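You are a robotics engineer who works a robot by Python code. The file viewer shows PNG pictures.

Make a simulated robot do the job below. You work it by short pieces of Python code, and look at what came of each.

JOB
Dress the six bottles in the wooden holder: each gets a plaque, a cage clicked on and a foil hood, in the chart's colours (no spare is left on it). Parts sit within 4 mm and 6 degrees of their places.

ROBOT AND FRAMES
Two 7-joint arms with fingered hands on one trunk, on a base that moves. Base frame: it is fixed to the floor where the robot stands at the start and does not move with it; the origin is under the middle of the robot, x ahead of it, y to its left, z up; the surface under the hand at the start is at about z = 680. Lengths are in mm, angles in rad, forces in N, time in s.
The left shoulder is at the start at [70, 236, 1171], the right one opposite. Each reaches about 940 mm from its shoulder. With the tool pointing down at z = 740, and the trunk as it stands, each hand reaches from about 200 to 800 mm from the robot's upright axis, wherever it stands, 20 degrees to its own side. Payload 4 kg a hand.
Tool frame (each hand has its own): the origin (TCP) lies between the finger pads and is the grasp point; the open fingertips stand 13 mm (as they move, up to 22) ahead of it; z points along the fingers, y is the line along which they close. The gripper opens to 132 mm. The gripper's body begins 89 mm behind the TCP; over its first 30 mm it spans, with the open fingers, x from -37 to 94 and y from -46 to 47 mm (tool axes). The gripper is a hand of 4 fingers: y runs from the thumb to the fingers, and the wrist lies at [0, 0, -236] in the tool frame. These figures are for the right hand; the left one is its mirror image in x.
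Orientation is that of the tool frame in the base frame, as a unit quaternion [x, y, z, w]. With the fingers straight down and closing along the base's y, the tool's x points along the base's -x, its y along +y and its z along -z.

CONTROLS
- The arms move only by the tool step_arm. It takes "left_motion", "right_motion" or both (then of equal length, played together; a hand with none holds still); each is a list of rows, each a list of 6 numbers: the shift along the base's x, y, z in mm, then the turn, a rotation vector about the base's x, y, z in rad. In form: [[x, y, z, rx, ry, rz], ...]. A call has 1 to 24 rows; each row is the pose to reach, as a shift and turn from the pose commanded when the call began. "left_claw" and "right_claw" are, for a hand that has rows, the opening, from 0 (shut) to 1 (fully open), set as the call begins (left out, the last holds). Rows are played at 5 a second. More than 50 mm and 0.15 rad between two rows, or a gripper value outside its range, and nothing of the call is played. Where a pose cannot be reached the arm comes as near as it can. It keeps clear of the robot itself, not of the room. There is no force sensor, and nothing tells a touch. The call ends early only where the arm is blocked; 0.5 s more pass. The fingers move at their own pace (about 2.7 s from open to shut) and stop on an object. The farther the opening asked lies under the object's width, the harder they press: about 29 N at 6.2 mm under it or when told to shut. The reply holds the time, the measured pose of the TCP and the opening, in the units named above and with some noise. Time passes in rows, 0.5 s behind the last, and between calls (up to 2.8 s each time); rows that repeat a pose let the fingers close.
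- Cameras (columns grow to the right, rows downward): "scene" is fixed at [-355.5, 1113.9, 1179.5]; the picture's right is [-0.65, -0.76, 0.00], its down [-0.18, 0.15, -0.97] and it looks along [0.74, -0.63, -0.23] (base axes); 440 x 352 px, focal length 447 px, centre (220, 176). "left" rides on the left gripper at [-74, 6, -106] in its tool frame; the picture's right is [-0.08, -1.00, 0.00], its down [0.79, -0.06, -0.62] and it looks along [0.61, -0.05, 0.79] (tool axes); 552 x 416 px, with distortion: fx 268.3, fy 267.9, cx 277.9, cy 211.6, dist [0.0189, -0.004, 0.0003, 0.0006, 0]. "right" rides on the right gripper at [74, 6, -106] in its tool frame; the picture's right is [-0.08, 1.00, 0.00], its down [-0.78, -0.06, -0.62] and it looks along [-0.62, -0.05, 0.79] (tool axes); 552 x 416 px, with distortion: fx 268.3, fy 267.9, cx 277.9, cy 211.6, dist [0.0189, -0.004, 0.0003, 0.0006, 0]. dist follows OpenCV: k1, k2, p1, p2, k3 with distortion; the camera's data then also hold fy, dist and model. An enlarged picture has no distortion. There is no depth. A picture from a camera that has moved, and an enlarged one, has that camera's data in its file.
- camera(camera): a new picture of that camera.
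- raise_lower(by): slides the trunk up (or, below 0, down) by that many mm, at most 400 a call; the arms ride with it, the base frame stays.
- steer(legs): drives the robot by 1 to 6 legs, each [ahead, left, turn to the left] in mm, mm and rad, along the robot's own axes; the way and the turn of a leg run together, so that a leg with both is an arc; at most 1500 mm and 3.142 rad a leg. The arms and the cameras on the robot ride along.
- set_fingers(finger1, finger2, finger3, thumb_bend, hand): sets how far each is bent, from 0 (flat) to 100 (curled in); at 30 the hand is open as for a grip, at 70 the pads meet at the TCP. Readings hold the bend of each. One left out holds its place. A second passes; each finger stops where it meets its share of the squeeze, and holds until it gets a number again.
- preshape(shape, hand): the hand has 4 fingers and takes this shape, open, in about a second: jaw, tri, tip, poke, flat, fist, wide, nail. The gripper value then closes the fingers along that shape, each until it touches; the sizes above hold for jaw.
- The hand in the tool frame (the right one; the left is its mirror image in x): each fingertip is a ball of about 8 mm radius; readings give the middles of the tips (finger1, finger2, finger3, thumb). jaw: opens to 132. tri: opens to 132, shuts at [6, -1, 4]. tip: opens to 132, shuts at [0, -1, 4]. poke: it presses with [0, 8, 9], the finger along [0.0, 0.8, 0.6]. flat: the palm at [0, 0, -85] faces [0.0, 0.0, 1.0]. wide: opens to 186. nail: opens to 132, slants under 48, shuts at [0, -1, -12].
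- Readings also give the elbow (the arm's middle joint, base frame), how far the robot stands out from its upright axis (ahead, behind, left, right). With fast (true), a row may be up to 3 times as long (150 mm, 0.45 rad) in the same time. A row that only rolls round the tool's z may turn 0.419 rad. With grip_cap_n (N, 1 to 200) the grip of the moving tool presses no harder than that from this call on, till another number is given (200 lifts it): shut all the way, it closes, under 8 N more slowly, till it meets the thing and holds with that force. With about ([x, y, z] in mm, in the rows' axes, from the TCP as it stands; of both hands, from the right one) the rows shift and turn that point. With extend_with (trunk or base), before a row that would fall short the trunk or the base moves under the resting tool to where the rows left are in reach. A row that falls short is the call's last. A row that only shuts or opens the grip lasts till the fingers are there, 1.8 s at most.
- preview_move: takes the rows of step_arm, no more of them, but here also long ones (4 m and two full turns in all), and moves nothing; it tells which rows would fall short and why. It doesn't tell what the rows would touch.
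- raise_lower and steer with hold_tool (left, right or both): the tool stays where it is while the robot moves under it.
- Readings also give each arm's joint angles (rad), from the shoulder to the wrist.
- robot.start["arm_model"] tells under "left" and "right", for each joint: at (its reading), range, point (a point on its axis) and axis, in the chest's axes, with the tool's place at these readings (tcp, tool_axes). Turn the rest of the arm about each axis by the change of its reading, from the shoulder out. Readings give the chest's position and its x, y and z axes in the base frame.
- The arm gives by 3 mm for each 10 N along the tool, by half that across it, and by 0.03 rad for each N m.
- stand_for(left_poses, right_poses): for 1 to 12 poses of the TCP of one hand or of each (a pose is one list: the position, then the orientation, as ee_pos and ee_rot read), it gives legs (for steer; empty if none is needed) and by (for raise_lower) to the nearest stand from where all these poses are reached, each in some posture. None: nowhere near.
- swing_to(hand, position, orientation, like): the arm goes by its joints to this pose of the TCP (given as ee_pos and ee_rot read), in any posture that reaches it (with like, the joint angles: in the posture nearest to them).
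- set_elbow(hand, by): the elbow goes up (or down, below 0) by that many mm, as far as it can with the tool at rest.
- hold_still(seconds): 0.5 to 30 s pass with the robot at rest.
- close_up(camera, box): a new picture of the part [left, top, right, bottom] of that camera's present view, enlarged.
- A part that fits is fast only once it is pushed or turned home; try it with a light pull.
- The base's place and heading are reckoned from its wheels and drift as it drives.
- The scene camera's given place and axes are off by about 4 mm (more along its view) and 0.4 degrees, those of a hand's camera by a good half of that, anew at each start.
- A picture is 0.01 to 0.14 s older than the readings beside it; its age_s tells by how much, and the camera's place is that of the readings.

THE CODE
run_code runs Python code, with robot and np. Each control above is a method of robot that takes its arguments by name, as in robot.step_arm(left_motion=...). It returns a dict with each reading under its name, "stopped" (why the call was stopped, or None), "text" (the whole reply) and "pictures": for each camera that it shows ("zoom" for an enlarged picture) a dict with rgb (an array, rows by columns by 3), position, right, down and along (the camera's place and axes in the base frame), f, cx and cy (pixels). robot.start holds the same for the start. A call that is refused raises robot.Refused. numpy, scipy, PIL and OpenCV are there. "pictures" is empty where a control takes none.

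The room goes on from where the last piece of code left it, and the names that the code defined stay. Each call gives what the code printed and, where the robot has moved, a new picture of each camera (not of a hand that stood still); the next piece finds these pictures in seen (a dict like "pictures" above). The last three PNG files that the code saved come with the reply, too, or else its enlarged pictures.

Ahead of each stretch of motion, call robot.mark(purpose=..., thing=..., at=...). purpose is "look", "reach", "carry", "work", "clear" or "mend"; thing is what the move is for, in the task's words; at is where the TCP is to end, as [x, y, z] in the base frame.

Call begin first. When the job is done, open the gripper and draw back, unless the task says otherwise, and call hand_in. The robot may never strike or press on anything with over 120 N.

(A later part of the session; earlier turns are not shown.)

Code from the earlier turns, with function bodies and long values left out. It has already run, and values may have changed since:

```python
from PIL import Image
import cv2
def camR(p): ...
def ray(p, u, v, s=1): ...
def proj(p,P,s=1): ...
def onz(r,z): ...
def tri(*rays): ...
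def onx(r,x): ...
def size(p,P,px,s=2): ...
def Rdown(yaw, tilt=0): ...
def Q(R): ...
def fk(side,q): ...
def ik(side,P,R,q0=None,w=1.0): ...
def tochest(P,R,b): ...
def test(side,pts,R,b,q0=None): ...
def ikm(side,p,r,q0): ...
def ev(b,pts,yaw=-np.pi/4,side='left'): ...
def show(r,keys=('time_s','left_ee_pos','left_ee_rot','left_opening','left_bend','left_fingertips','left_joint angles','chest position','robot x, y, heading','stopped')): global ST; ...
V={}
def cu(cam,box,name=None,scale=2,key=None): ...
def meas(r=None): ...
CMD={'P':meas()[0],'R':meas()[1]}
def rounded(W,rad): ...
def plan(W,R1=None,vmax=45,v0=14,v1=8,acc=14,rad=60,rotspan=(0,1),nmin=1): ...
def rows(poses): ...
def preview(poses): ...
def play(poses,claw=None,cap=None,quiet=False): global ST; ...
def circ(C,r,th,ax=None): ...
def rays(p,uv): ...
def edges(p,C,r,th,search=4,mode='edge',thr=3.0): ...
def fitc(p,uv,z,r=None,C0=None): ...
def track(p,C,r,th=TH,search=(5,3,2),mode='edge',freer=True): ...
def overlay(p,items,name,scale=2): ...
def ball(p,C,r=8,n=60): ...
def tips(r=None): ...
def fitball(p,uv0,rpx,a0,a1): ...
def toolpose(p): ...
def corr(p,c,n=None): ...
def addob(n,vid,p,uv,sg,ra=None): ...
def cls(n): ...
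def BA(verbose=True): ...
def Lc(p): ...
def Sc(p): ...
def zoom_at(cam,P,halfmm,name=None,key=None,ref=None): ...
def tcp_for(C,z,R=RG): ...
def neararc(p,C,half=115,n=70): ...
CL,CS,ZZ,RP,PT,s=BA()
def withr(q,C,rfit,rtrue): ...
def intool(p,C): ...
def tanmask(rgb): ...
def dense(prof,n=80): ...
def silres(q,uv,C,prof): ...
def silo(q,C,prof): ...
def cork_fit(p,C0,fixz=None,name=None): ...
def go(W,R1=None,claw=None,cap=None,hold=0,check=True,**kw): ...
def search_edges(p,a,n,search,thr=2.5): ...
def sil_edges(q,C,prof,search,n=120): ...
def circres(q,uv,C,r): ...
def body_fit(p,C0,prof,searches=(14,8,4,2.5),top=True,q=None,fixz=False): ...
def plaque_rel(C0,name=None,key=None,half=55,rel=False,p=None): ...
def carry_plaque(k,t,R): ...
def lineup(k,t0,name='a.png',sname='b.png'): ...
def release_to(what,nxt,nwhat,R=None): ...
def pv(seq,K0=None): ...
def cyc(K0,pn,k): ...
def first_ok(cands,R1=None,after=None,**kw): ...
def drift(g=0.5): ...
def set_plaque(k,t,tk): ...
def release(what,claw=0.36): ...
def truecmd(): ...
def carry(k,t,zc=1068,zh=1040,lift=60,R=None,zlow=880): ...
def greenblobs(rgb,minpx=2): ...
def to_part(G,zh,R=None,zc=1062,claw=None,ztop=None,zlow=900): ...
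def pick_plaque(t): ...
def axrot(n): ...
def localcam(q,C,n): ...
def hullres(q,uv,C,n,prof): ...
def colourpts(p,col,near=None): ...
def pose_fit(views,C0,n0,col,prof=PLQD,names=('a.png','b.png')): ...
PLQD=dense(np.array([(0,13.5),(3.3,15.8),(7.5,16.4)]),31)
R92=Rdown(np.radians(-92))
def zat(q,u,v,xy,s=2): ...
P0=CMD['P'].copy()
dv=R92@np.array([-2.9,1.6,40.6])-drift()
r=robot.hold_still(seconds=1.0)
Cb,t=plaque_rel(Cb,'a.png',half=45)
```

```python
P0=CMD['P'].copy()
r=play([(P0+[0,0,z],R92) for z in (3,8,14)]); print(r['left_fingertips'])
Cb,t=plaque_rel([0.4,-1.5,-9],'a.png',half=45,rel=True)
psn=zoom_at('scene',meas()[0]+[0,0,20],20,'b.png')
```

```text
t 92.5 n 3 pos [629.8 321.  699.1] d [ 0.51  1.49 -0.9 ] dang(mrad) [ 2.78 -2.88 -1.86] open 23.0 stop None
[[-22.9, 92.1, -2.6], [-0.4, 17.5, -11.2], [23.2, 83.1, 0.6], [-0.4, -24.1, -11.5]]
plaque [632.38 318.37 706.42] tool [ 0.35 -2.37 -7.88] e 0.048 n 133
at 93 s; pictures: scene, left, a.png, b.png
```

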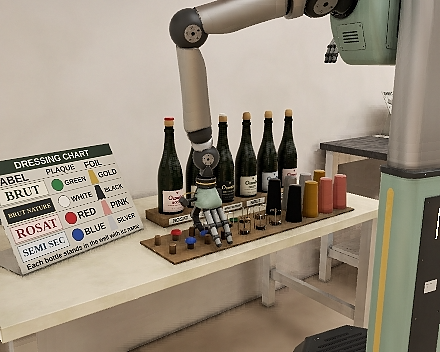

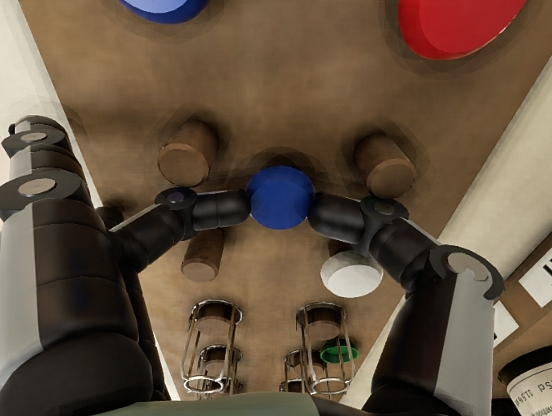

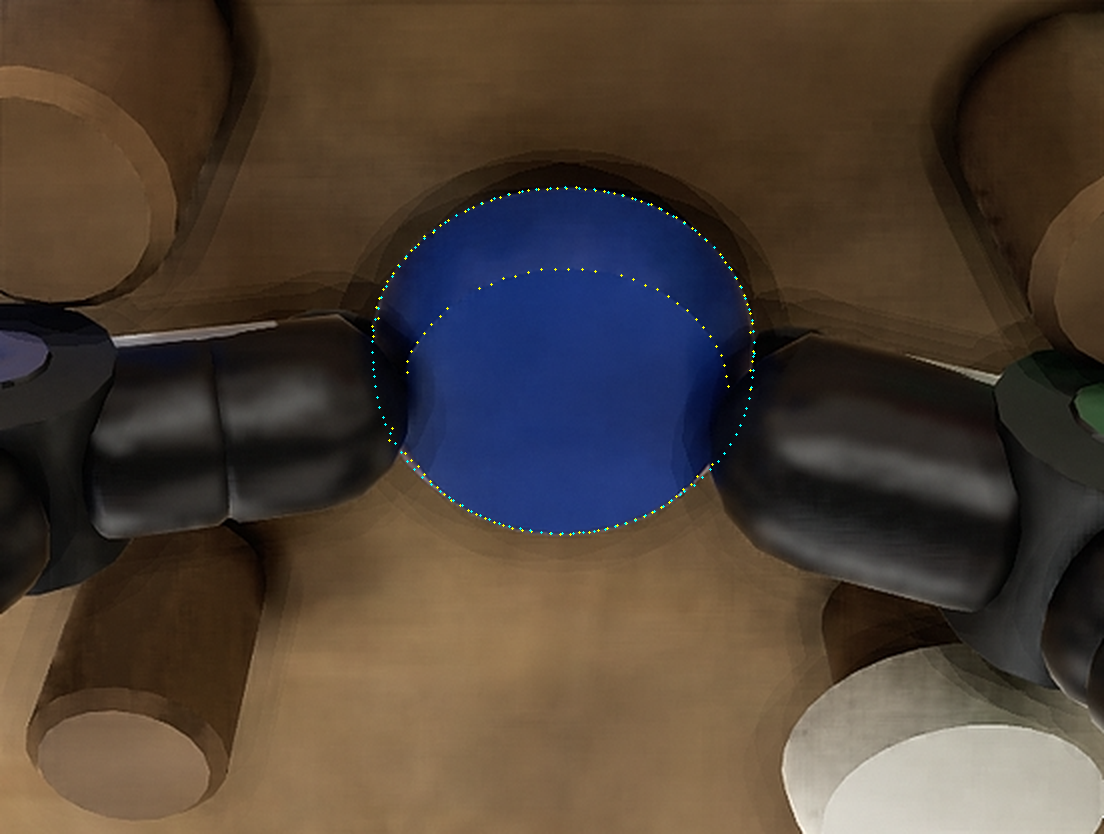

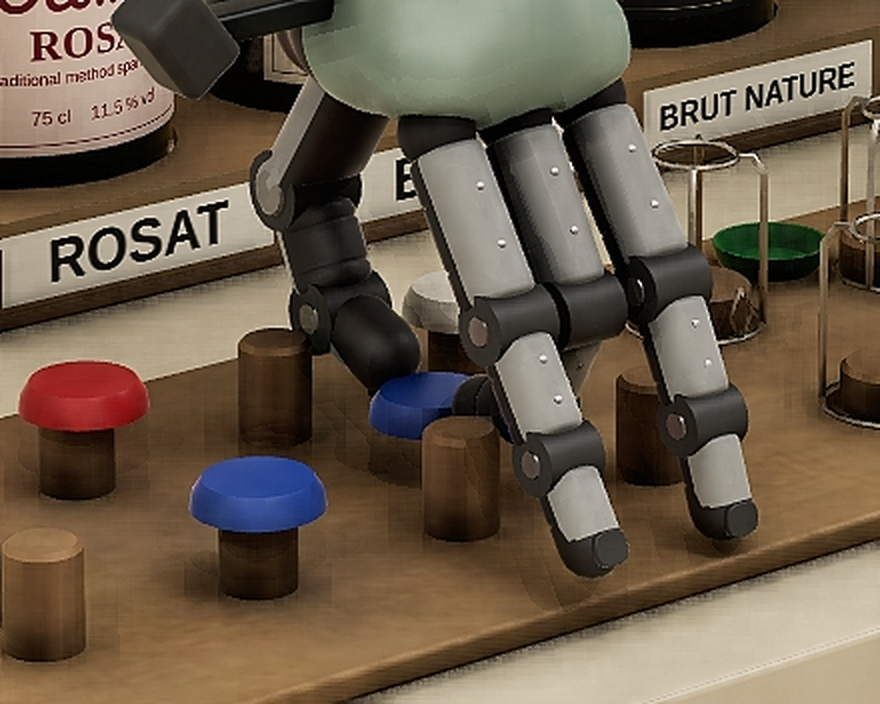

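```python
P0=CMD['P'].copy()
r=play([(P0+[0,0,z],R92) for z in (6,13,20,25)]); print(r['left_fingertips'])
Cb,t=plaque_rel([0.4,-2.3,-7.8],'a.png',half=45,rel=True)
psn=zoom_at('scene',meas()[0]+[0,0,20],20,'b.png')
```

```text
t 93.8 n 4 pos [628.4 320.7 724. ] d [-0.89  1.19 -1.  ] dang(mrad) [ 2.78 -2.88  0.96] open 23.0 stop None
[[-22.8, 89.2, -1.4], [-0.4, 17.5, -11.2], [22.4, 84.3, 0.1], [-0.4, -24.1, -11.5]]
plaque [631.13 317.82 733.32] tool [ 0.37 -2.27 -7.82] e 0.042 n 134
at 94 s; pictures: scene, left, a.png, b.png
```

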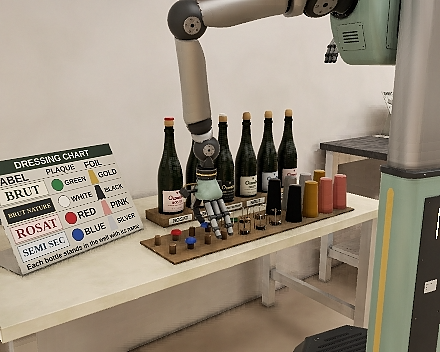

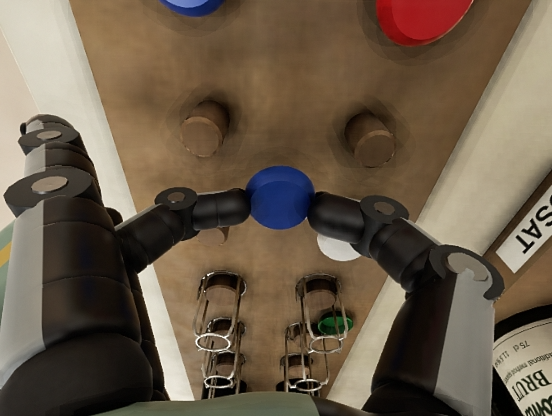

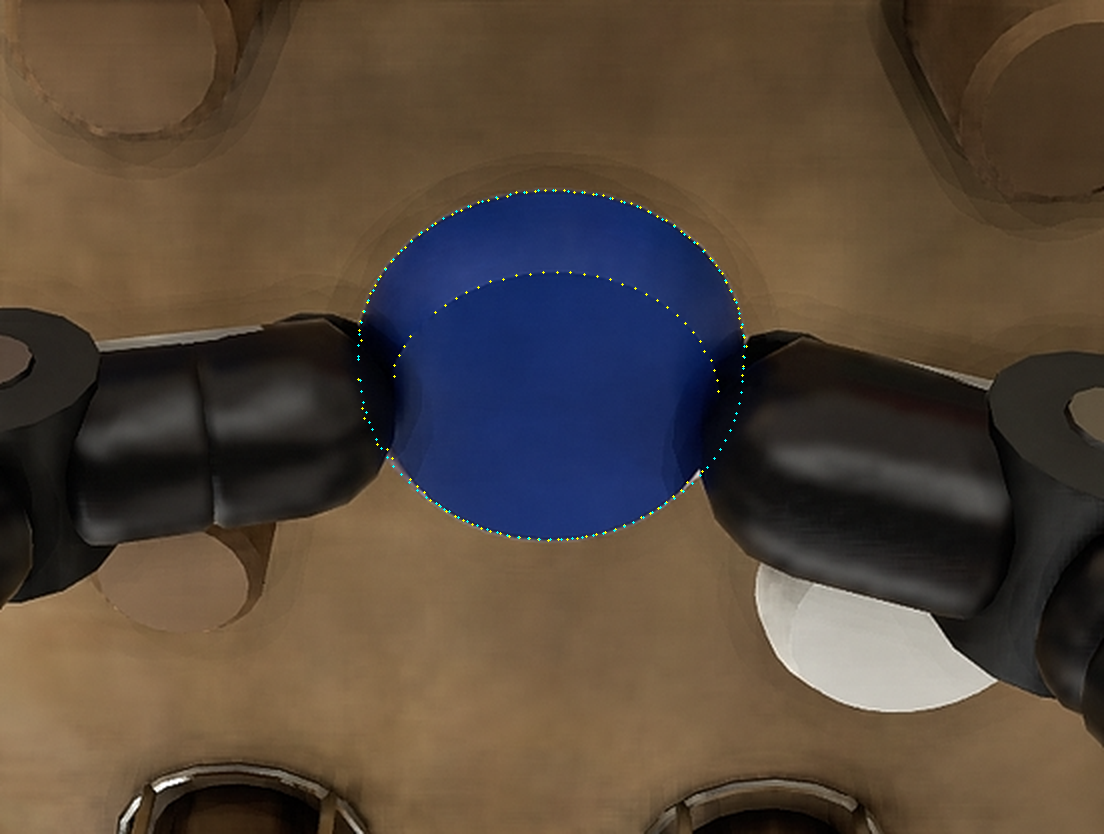

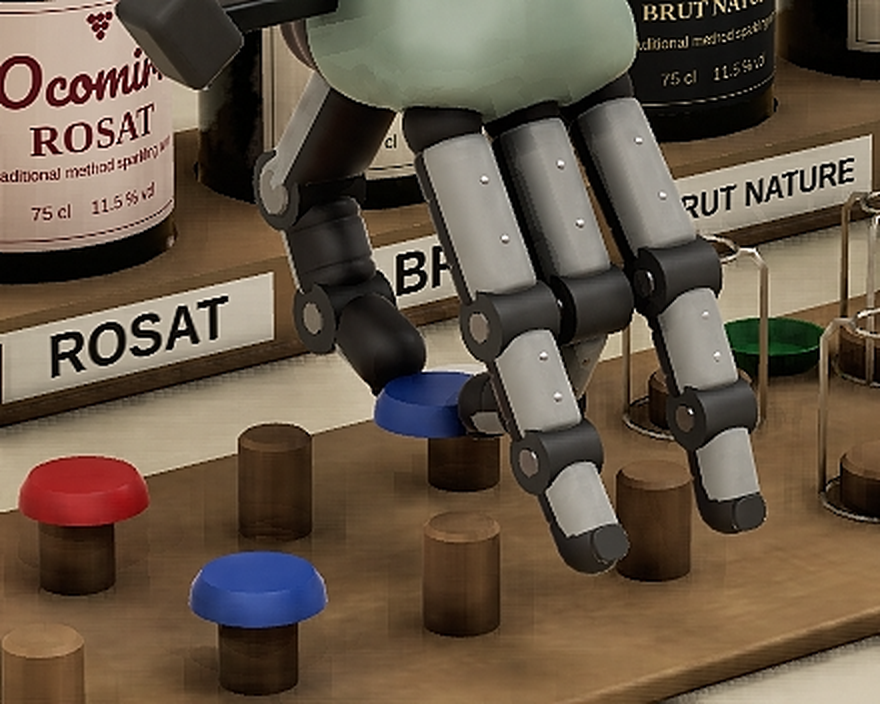

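```python
PT['k5']=np.array([840.8,-156.5,1027]); PT['k6']=np.array([836.2,-268.2,1027])
robot.mark(purpose='carry',thing='blue plaque onto the cork of the SEMI SEC bottle',at=[*PT['k5'][:2],1021])
carry('k5',t,zc=1060,zh=1033.5,lift=45,zlow=890)
t,tk,Ck=lineup('k5',t)
```

```text
t 98.8 n 20 pos [ 836.9 -153.8 1034.8] d [-1.64  2.55  1.3 ] dang(mrad) [ 4.17 -4.32 -1.86] open 22.1 stop None
[1.812, 0.269, -2.042, 1.587, -1.166, 0.22, -0.054] [293.3, -93.6, 1383.8]
plaque [ 839.94 -155.82 1045.24] tool [ 0.79 -2.33 -9.91] e 0.167 n 63
cork [ 841.28 -155.87 1026.86] tool [ 0.9  -3.67  8.46] n 394 e 0.07
cork minus plaque (tool) [ 0.11 -1.34 18.37]
at 99 s; pictures: scene, left, a.png, b.png
```

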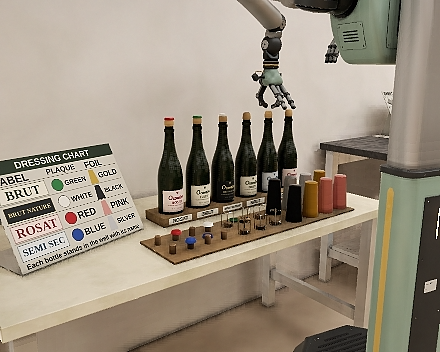

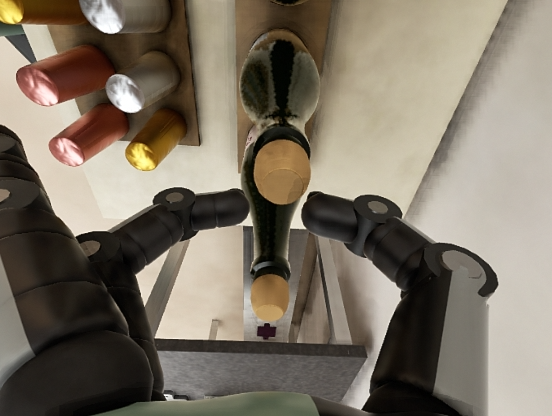

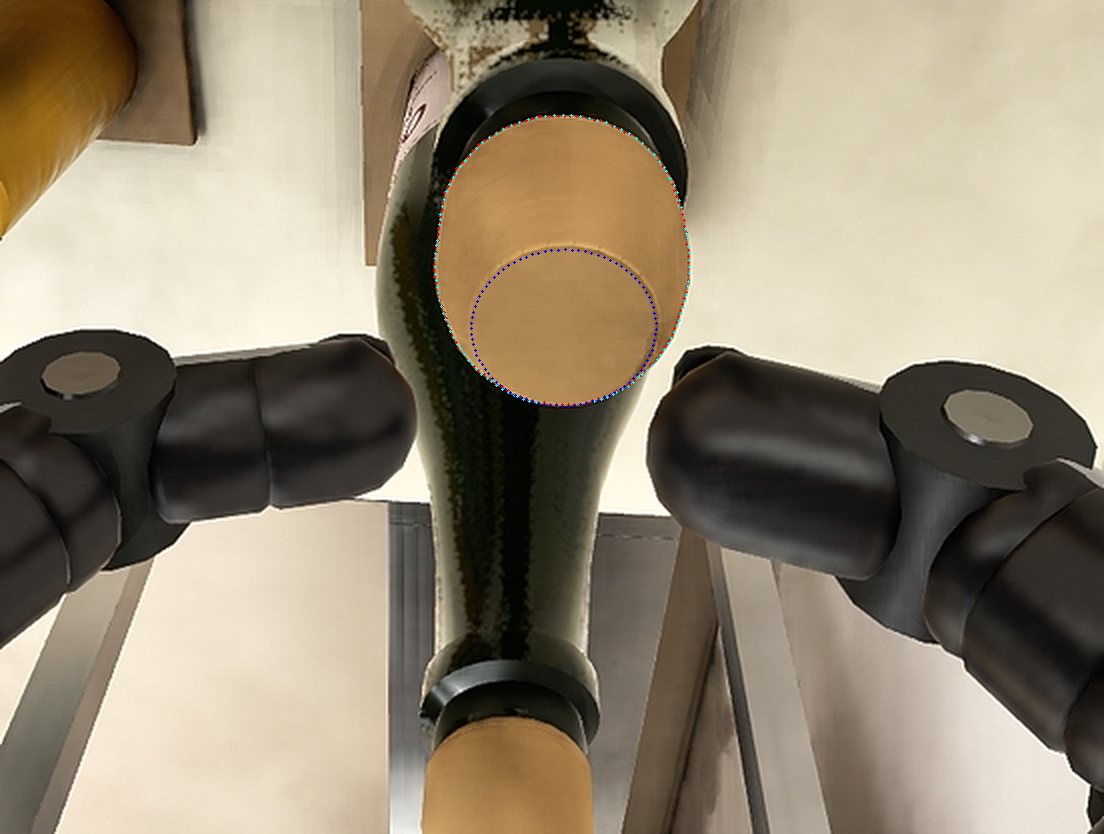

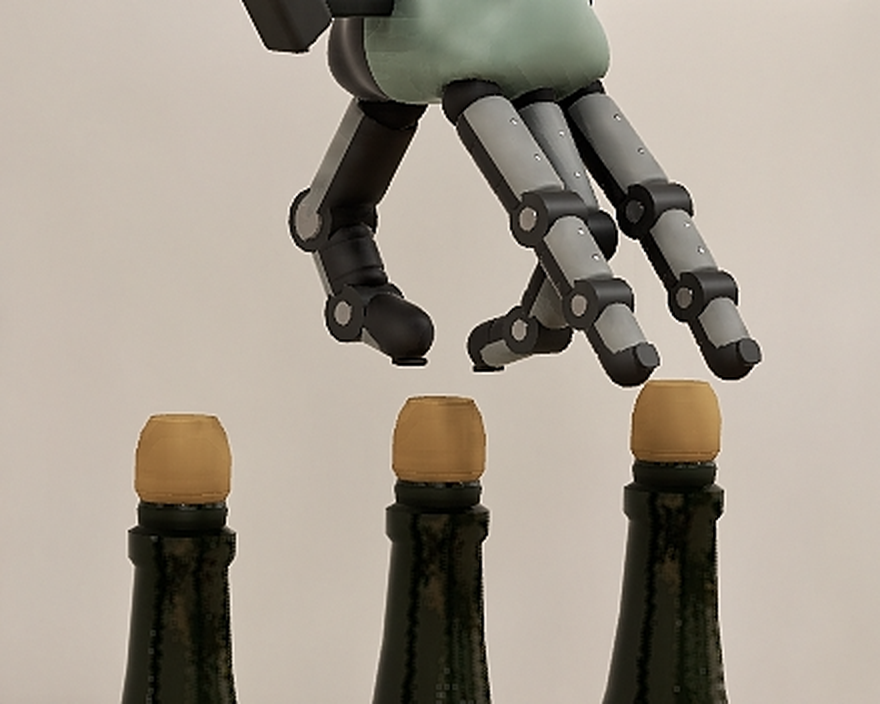

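```python
def blueblobs(rgb,minpx=2):
    h=cv2.cvtColor(rgb,cv2.COLOR_RGB2HSV); m=((h[...,0]>102)&(h[...,0]<128)&(h[...,1]>130)&(h[...,2]>40)).astype(np.uint8)
    n,l,st,c=cv2.connectedComponentsWithStats(m); return [(c[i].round(0).tolist(),int(st[i,4])) for i in range(1,n) if st[i,4]>=minpx]
for cam in ('scene','left','right'):
    p=robot.camera(camera=cam)['pictures'][cam]; print(cam,blueblobs(p['rgb']))
cu('scene',[125,180,265,292],'a.png'); cu('scene',[220,150,380,278],'b.png'); cu('scene',[0,220,300,352],'c.png')
print(ST['text'])
```

```text
scene [([77.0, 234.0], 101), ([190.0, 240.0], 42)]
left []
right []
time_s: 98.8
left_ee_pos: [836.9, -153.8, 1034.8]
left_ee_rot: [-0.694, 0.72, 0.0, 0.003]
left_opening: 22.1
left_shape: nail
left_bend: [1.0, 69.0, 1.0, 52.0]
left_fingertips: [[-22.5, 102.8, -11.4], [-0.2, 18.3, -11.1], [23.4, 102.4, -11.4], [-0.3, -21.1, -11.8]]
left_joint angles: [1.812, 0.269, -2.042, 1.587, -1.166, 0.22, -0.054]
left_elbow: [758.7, 103.0, 1452.4]
right_ee_pos: [715.5, -453.2, 1220.3]
right_ee_rot: [0.123, 0.992, 0.0, -0.001]
right_opening: 132.1
right_shape: jaw
right_bend: [30.0, 30.0, 30.0, 30.0]
right_fingertips: [[23.3, 73.8, 5.0], [-0.1, 74.0, 5.2], [-22.6, 74.3, 5.0], [-0.1, -75.1, 4.4]]
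right_joint angles: [2.231, 0.752, -2.002, 1.885, -1.47, 0.456, 1.054]
right_elbow: [462.2, -603.1, 1540.4]
left joints allow a turn about the tool's z of: [3.142, -3.142]
trunk travel left (down, up): [-863.0, 77.0]
robot x, y, heading: [287.7, -91.8, -0.249]
stands out: [623.0, 288.0, 377.0, 532.0]
chest position: [293.3, -93.6, 1383.8]
chest axes: [[0.9699, -0.2436, -0.0039], [0.2436, 0.9699, 0.0008], [0.0036, -0.0017, 1.0]]
at 99 s; pictures: a.png, b.png, c.png
```

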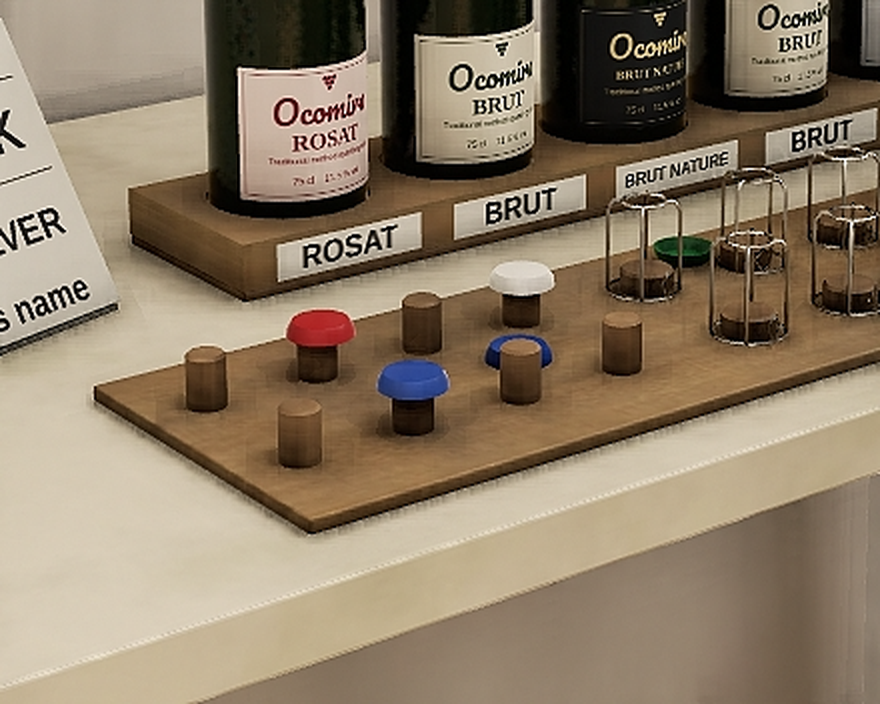

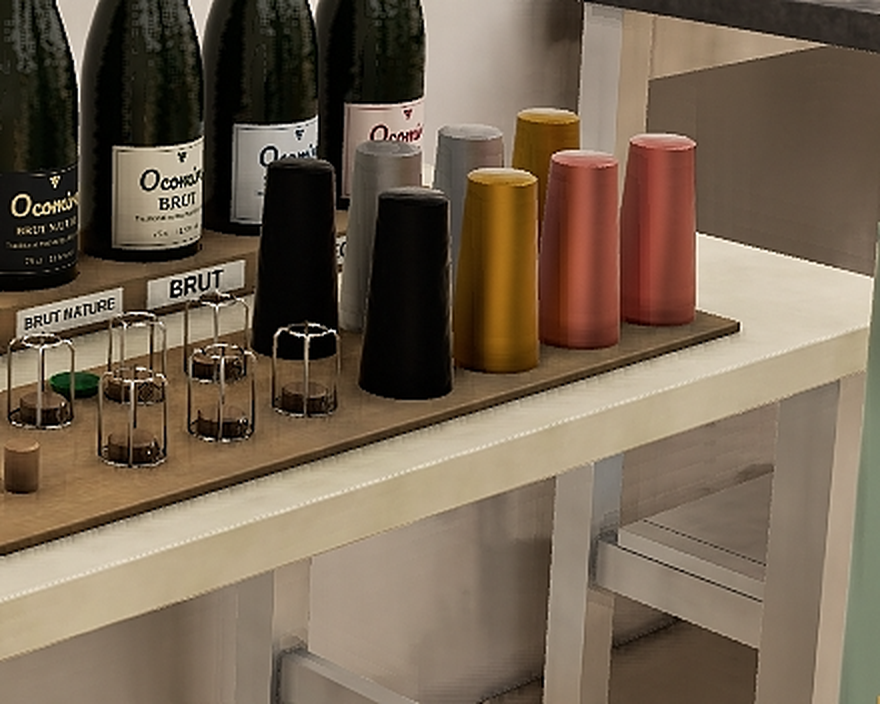

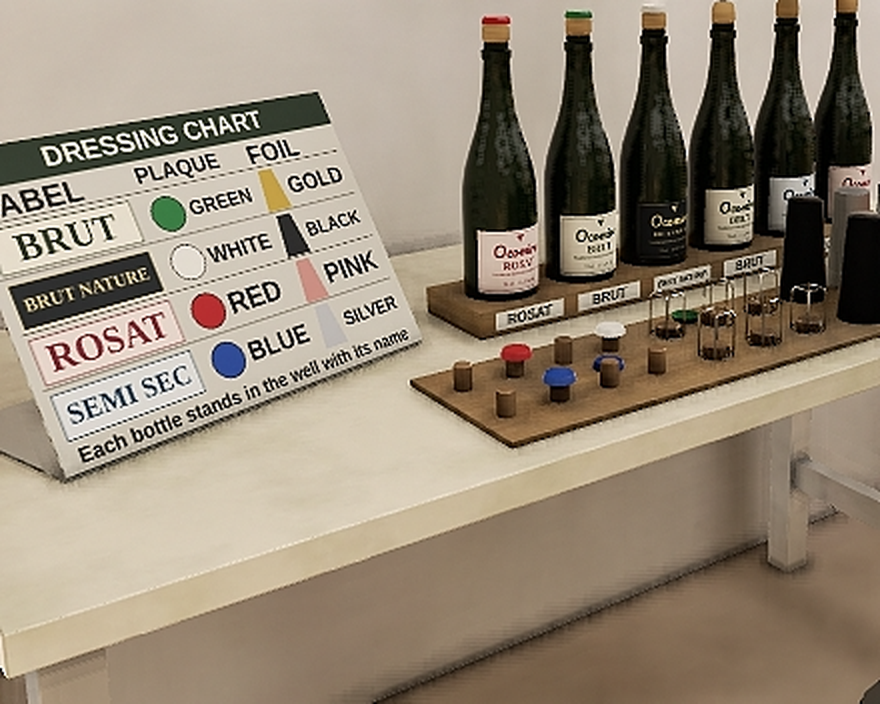

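```python
PT['k5']=np.r_[Ck[:2],1027]
p=zoom_at('scene',[630,309,692],20,'a.png'); q=Sc(p)
C,uv,e=body_fit(p,np.array([630,309,694.5]),PLQD,q=q,top=False,fixz=True,searches=(12,8,4,2.5)); print(C,e)
overlay(p,[(uv,(255,255,0)),(silo(q,C,PLQD),(0,255,255))],'a.png')
PT['bx']=C
```

```text
[632.06 312.71 694.5 ] 0.42123705611730333
at 99 s; pictures: a.png
```

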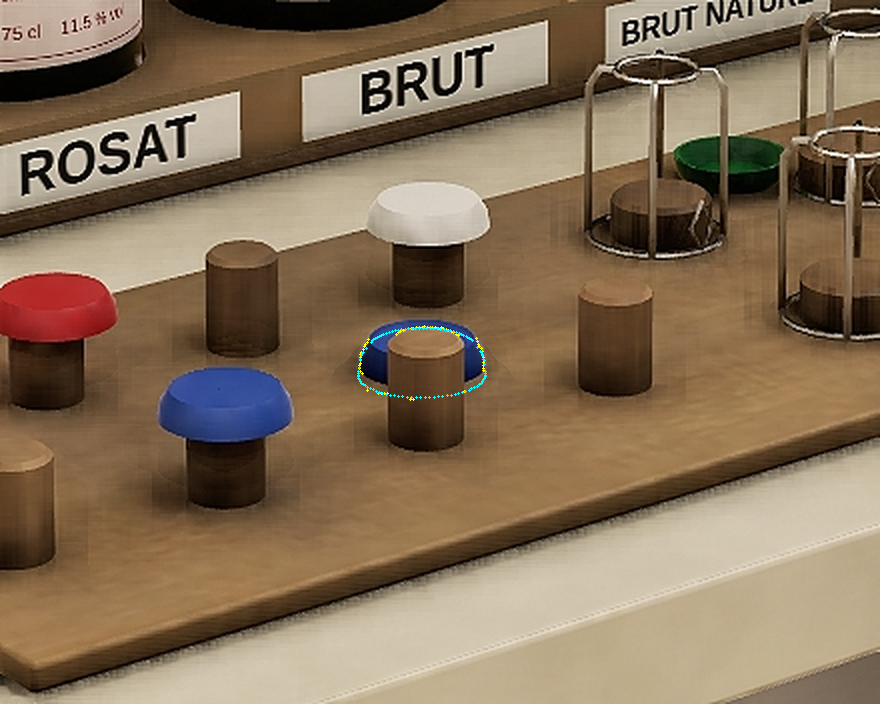

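```python
PT['bx']=np.array([636,309,694.5])
robot.mark(purpose='mend',thing='blue plaque that fell on the tray: pinch it again',at=[634,309,686])
r=to_part(PT['bx']+[-2,0,0],724,zc=1050,claw=42/132,ztop=800); print(r['left_fingertips'])
Cb,t=plaque_rel(PT['bx'],'a.png',half=70)
```

```text
t 103.8 n 19 pos [632.8 310.  725.9] d [-1.2  1.3  1.9] dang(mrad) [ 2.78 -2.88  0.96] open 40.7 stop None
[0.934, 1.292, -2.171, 1.705, -0.361, -0.297, -1.086] [292.8, -90.4, 1384.3]
[[-22.5, 102.8, -11.4], [0.0, 29.6, -11.0], [23.4, 102.4, -11.4], [0.3, -30.7, -11.7]]
plaque [633.24 310.23 693.06] tool [-1.69 -0.84 31.91] e 0.044 n 154
at 104 s; pictures: scene, left, a.png
```

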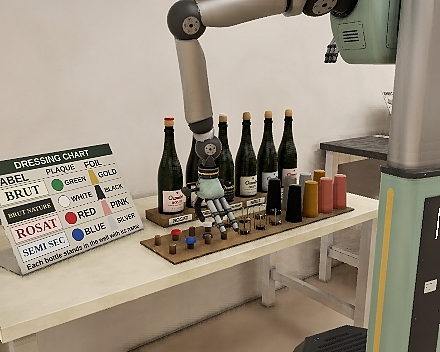

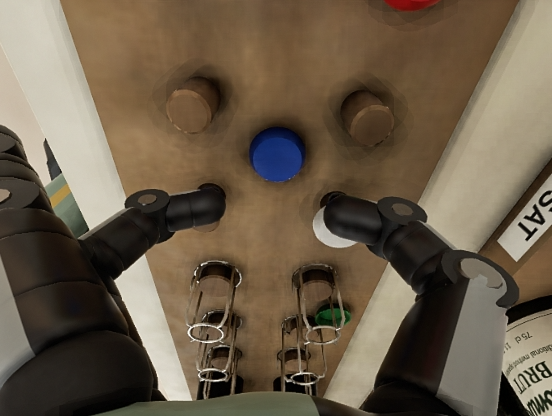

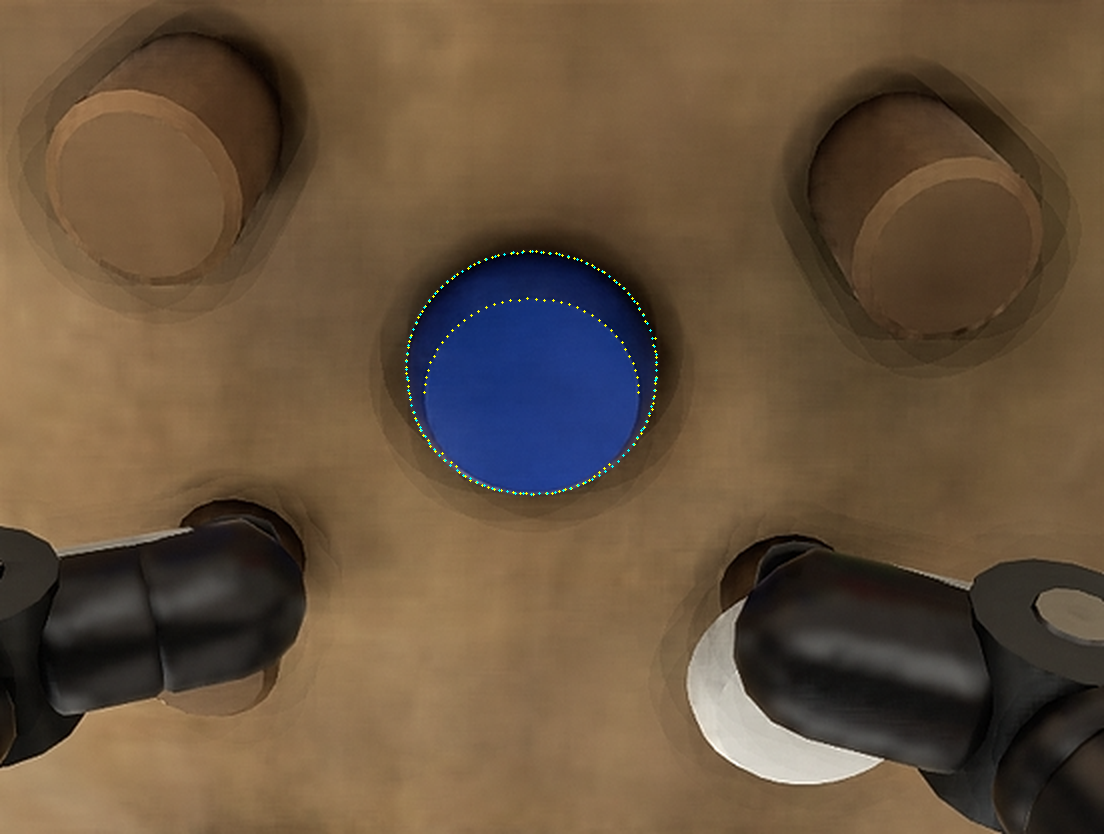

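```python
R89=Rdown(np.radians(-89))
P0=CMD['P'].copy(); dv=R92@(t-np.array([0,-1.6,-10.2]))-drift(0.4)
r=play([(P0+dv*[a,a,b],R89) for a,b in [(0.8,0.25),(1,0.55),(1,0.8),(1,0.94),(1,1)]]); print(r['left_fingertips'])
Cb,t=plaque_rel([0,-1.6,-10],None,half=45,rel=True)
assert abs(t[0])<1.5 and t[2]<-8.5
r=play([(CMD['P'].copy(),R89)]*8,claw=21/132,cap=5); print(r['left_fingertips'])
Cb,t=plaque_rel(t,'a.png',half=45,rel=True)
psn=zoom_at('scene',meas()[0]+[0,0,20],20,'b.png')
```

```text
t 105.2 n 5 pos [631.4 311.  684.8] d [-1.42  0.18  2.35] dang(mrad) [0.   0.   2.35] open 41.2 stop None
[[-22.5, 102.8, -11.4], [0.0, 29.6, -11.0], [23.4, 102.4, -11.4], [0.2, -30.3, -12.2]]
plaque [633.01 309.36 695.85] tool [-0.29 -1.84 -9.55] e 0.037 n 158
t 107.1 n 8 pos [629.6 310.3 686.2] d [-3.22 -0.52  3.75] dang(mrad) [1.33 9.91 2.35] open 25.4 stop None
[[-23.2, 94.7, -6.3], [0.1, 19.4, -11.0], [22.7, 96.3, -6.4], [0.3, -24.0, -12.5]]
plaque [631.41 308.99 693.72] tool [ 0.33 -1.98 -9.39] e 0.051 n 139
at 107 s; pictures: scene, left, a.png, b.png
```

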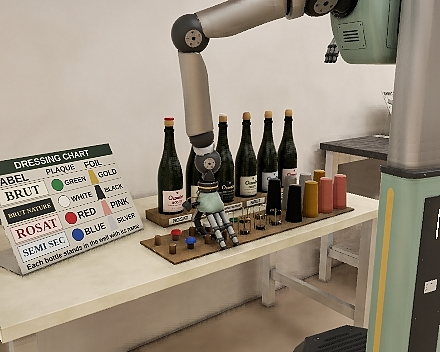

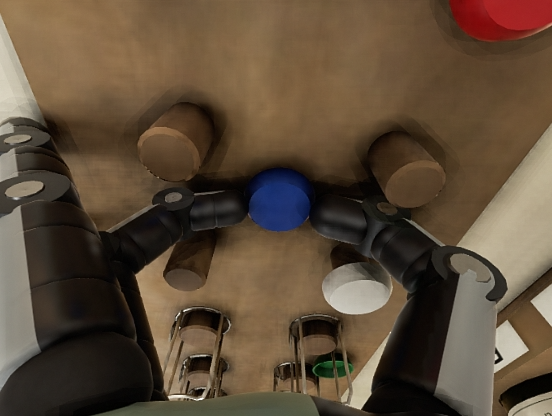

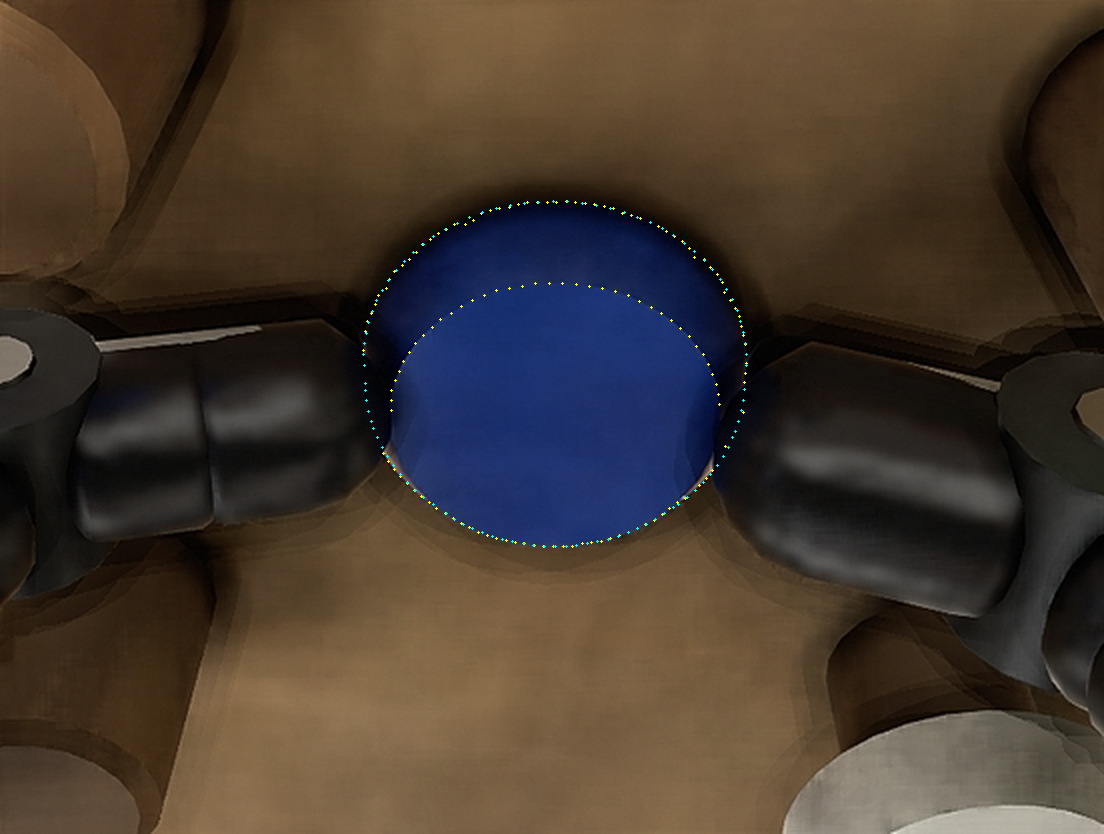

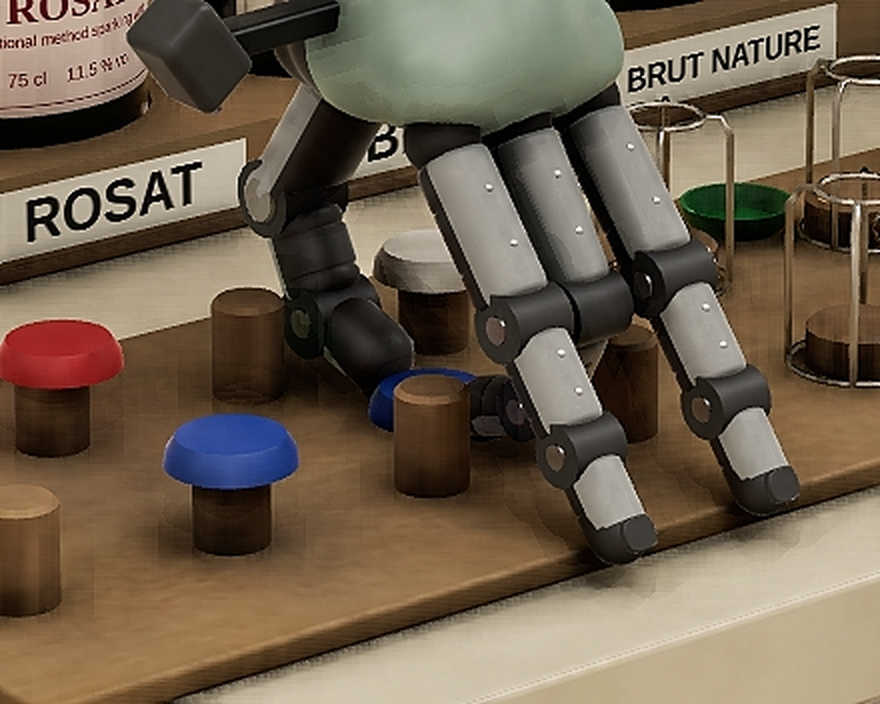

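```python
robot.mark(purpose='mend',thing='blue plaque back onto its peg',at=[592.2,341,708])
P0=CMD['P'].copy(); T=np.array([592.2,340.8,0])
W=[(0,689),(0,698),(0,708),(0.08,716),(0.35,719.5),(0.7,719.5),(0.93,718.5),(1,716.5)]
r=play([(np.r_[(P0+(T-P0)*a)[:2],z],R89) for a,z in W]); print(r['left_fingertips'])
Cb,t=plaque_rel([0.35,-2.2,-8],'a.png',half=45,rel=True)
psn=zoom_at('scene',meas()[0]+[0,0,10],20,'b.png')
```

```text
t 109.1 n 8 pos [592.4 339.5 716.7] d [ 0.2 -1.3  0.2] dang(mrad) [1.4  1.43 2.35] open 21.8 stop None
[[-23.3, 102.5, -12.3], [0.1, 19.4, -11.0], [22.8, 98.7, -8.5], [0.3, -20.9, -12.4]]
plaque [594.52 338.71 727.77] tool [ -0.43  -1.92 -11.43] e 0.134 n 46
at 109 s; pictures: scene, left, a.png, b.png
```

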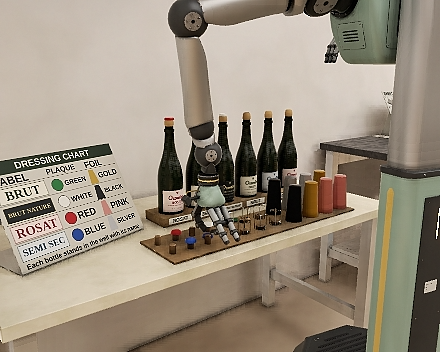

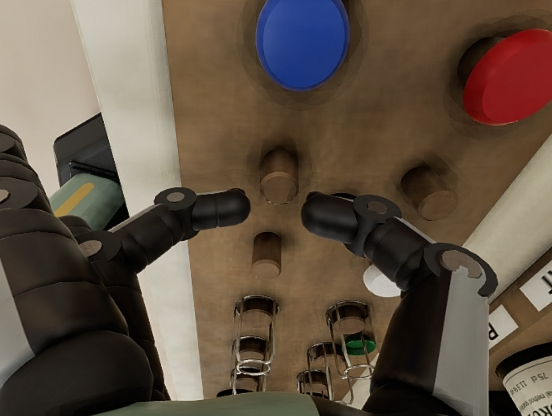

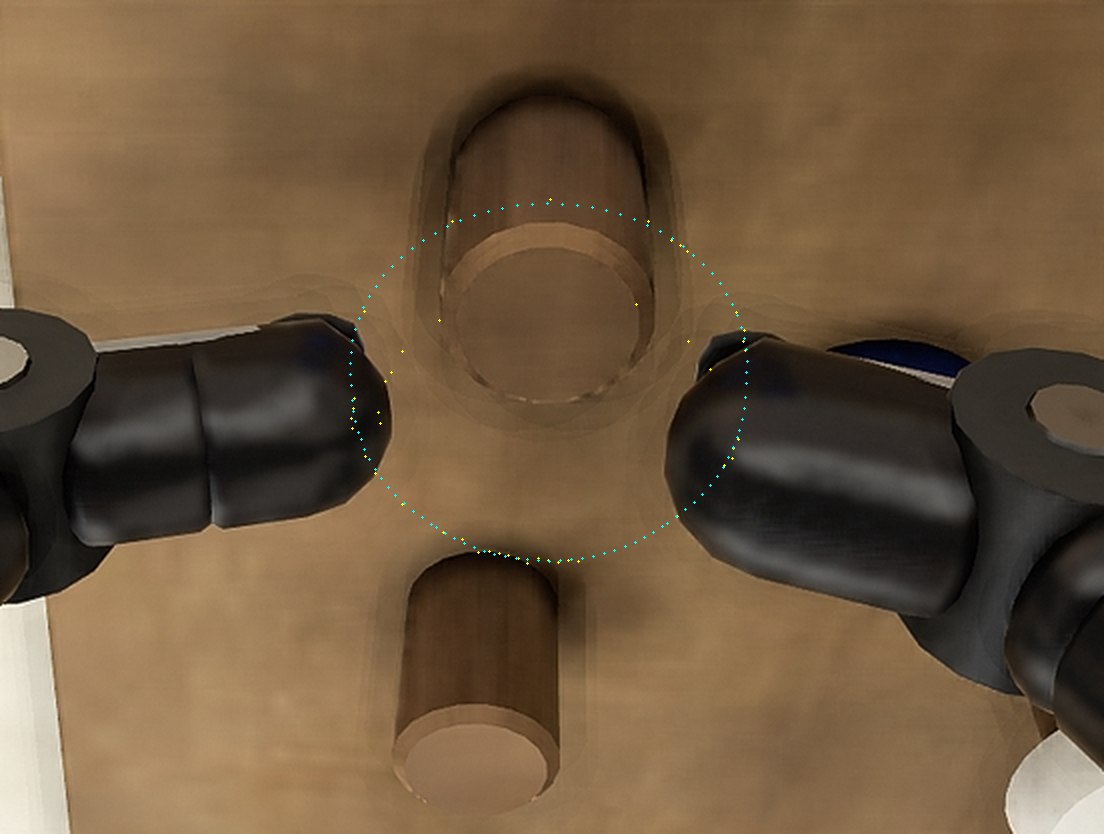

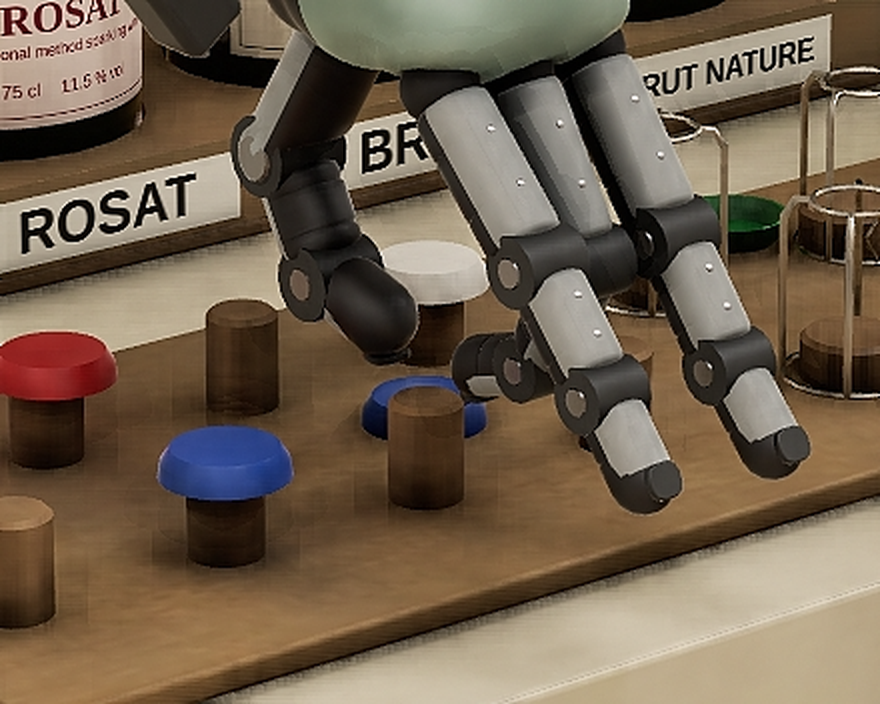

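```python
robot.mark(purpose='mend',thing='blue plaque on the tray: slide it to the tray edge',at=[632,310,686])
P0=CMD['P'].copy()
r=go([P0+[0,0,9],[632,310.5,726],[632,310.5,718]],R92,claw=42/132,rad=8,v0=8,v1=5,acc=8,rotspan=(0,0.7))
Cb,t=plaque_rel(PT['bx']+[-3,1,0],'a.png',half=70)
pl=robot.camera(camera='left')['pictures']['left']; Image.fromarray(pl['rgb']).resize((1104,832),Image.LANCZOS).save('b.png')
# tray front edge from earlier views
q=Lc(V['L1b']); print('edge',onz(ray(q,398,833,2),687.3),onz(ray(q,1100,750,2),687.3))
q=Lc(V['L2b']); print('edge',onz(ray(q,197,0,2),687.3),onz(ray(q,0,318,2),687.3))
q=Lc(V['L8cages']); 
```

```text
t 110.5 n 5 pos [633.  310.7 717.1] d [ 1.   0.2 -0.9] dang(mrad) [-2.73  5.71  0.96] open 40.7 stop None
plaque [633.99 306.34 693.81] tool [ 1.5  -1.91 23.28] e 0.029 n 155
edge [534.33 193.83 687.3 ] [528.12  35.31 687.3 ]
edge [543.34 425.56 687.3 ] [541.48 362.62 687.3 ]
at 111 s; pictures: scene, left, a.png, b.png
```

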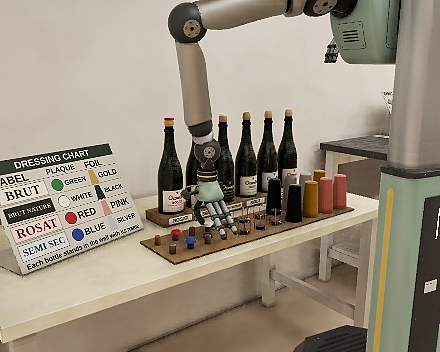

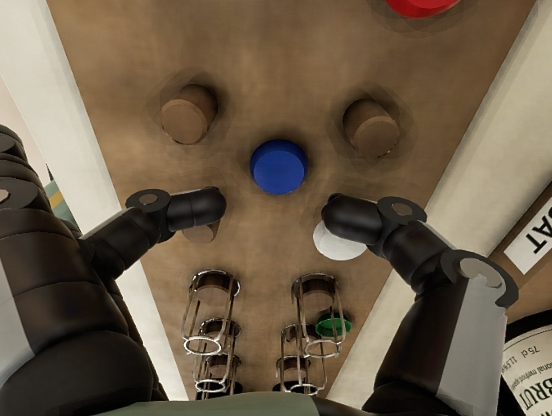

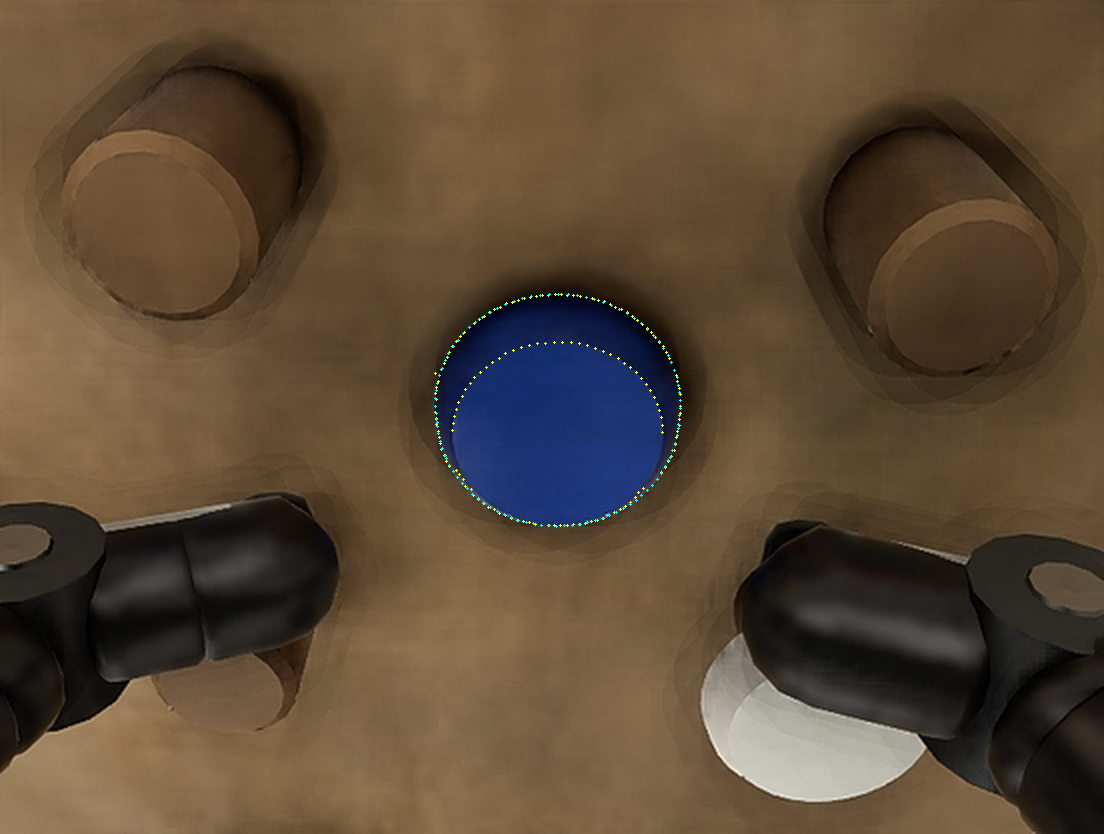

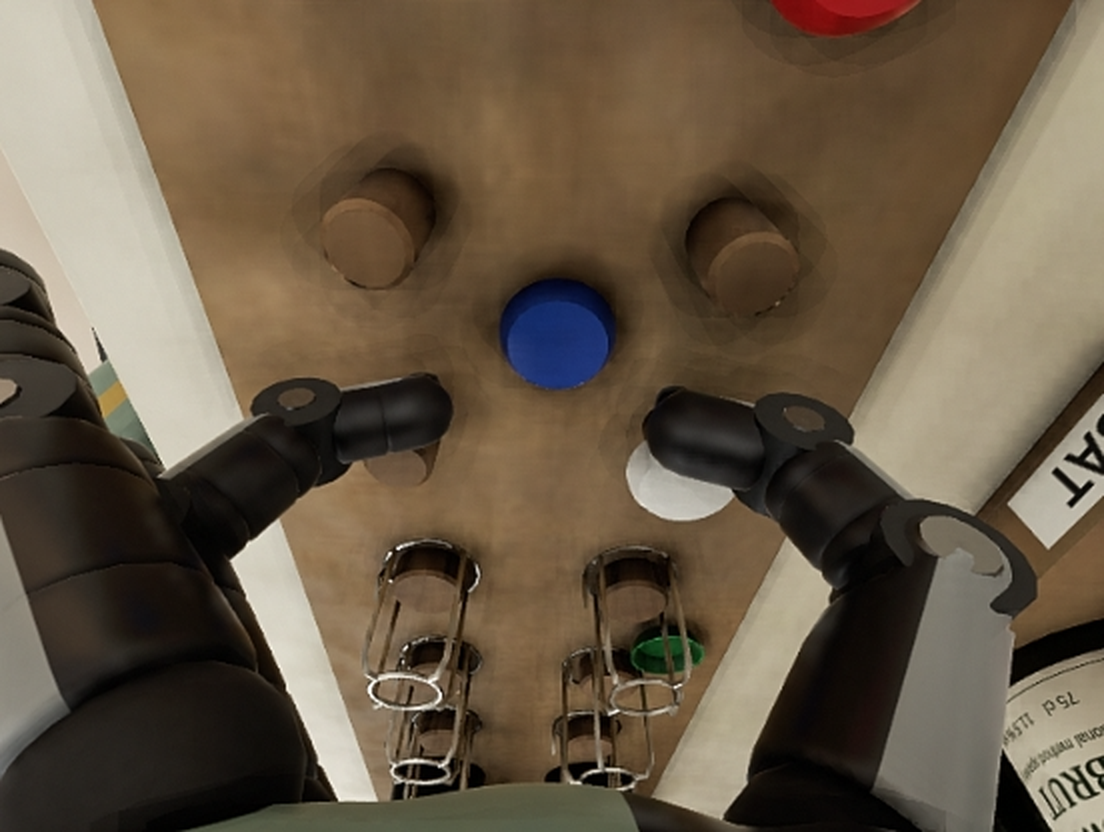

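```python
q=Lc(pl); print('table edge',onz(ray(q,2,152,2),681.3),onz(ray(q,95,320,2),681.3),'tray edge',onz(ray(q,93,2,2),687.3),onz(ray(q,240,420,2),687.3))
P0=CMD['P'].copy(); dv=R92@(t-np.array([0,-1.6,-8.7]))-drift(0.4)
r=play([(P0+dv*[a,a,b],R89) for a,b in [(0.8,0.3),(1,0.65),(1,0.9),(1,1)]])
Cb,t=plaque_rel([0,-1.6,-8.7],None,half=45,rel=True)
assert abs(t[0])<1.8 and t[2]<-7
r=play([(CMD['P'].copy(),R89)]*6,claw=22/132,cap=3); print(r['left_fingertips'])
Cb,t=plaque_rel(t,None,half=45,rel=True)
P0=CMD['P'].copy(); z=P0[2]+0.5
r=go([[616,311,z],[590,311.3,z],[560,311.5,z]],R89,rad=10,v0=4,v1=6,acc=3,vmax=12); print(r['left_fingertips'])
Cb,t=plaque_rel(t,'a.png',half=70,rel=True)
psn=zoom_at('scene',meas()[0]+[0,0,10],20,'b.png')
```

```text
table edge [501.91 345.36 681.3 ] [502.12 301.87 681.3 ] tray edge [540.93 374.81 687.3 ] [535.8  271.92 687.3 ]
t 111.6 n 4 pos [633.9 308.3 683.3] d [ 1.24 -0.65 -2.16] dang(mrad) [ 2.78  5.68 -0.48] open 41.3 stop None
plaque [634.32 308.85 694.21] tool [-0.63 -0.59 -9.07] e 0.036 n 157
t 113.3 n 6 pos [629.6 308.1 686.1] d [-3.06 -0.85  0.64] dang(mrad) [ 1.3  12.74 -0.48] open 24.5 stop None
[[-22.8, 96.0, -7.9], [-0.4, 18.7, -11.0], [22.7, 97.3, -7.1], [0.3, -23.7, -13.5]]
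plaque [632.69 309.24 695.93] tool [-0.4  -2.03 -9.24] e 0.038 n 136
t 115.4 n 9 pos [558.9 311.3 685.3] d [-1.1  -0.2  -0.66] dang(mrad) [ 4.23  1.45 -0.48] open 24.3 stop None
[[-23.5, 93.9, -4.1], [-0.7, 17.9, -11.4], [23.2, 96.5, -7.2], [0.4, -22.7, -13.0]]
plaque [561.15 311.   694.2 ] tool [-0.51 -2.21 -8.18] e 0.069 n 150
at 115 s; pictures: scene, left, a.png, b.png
```

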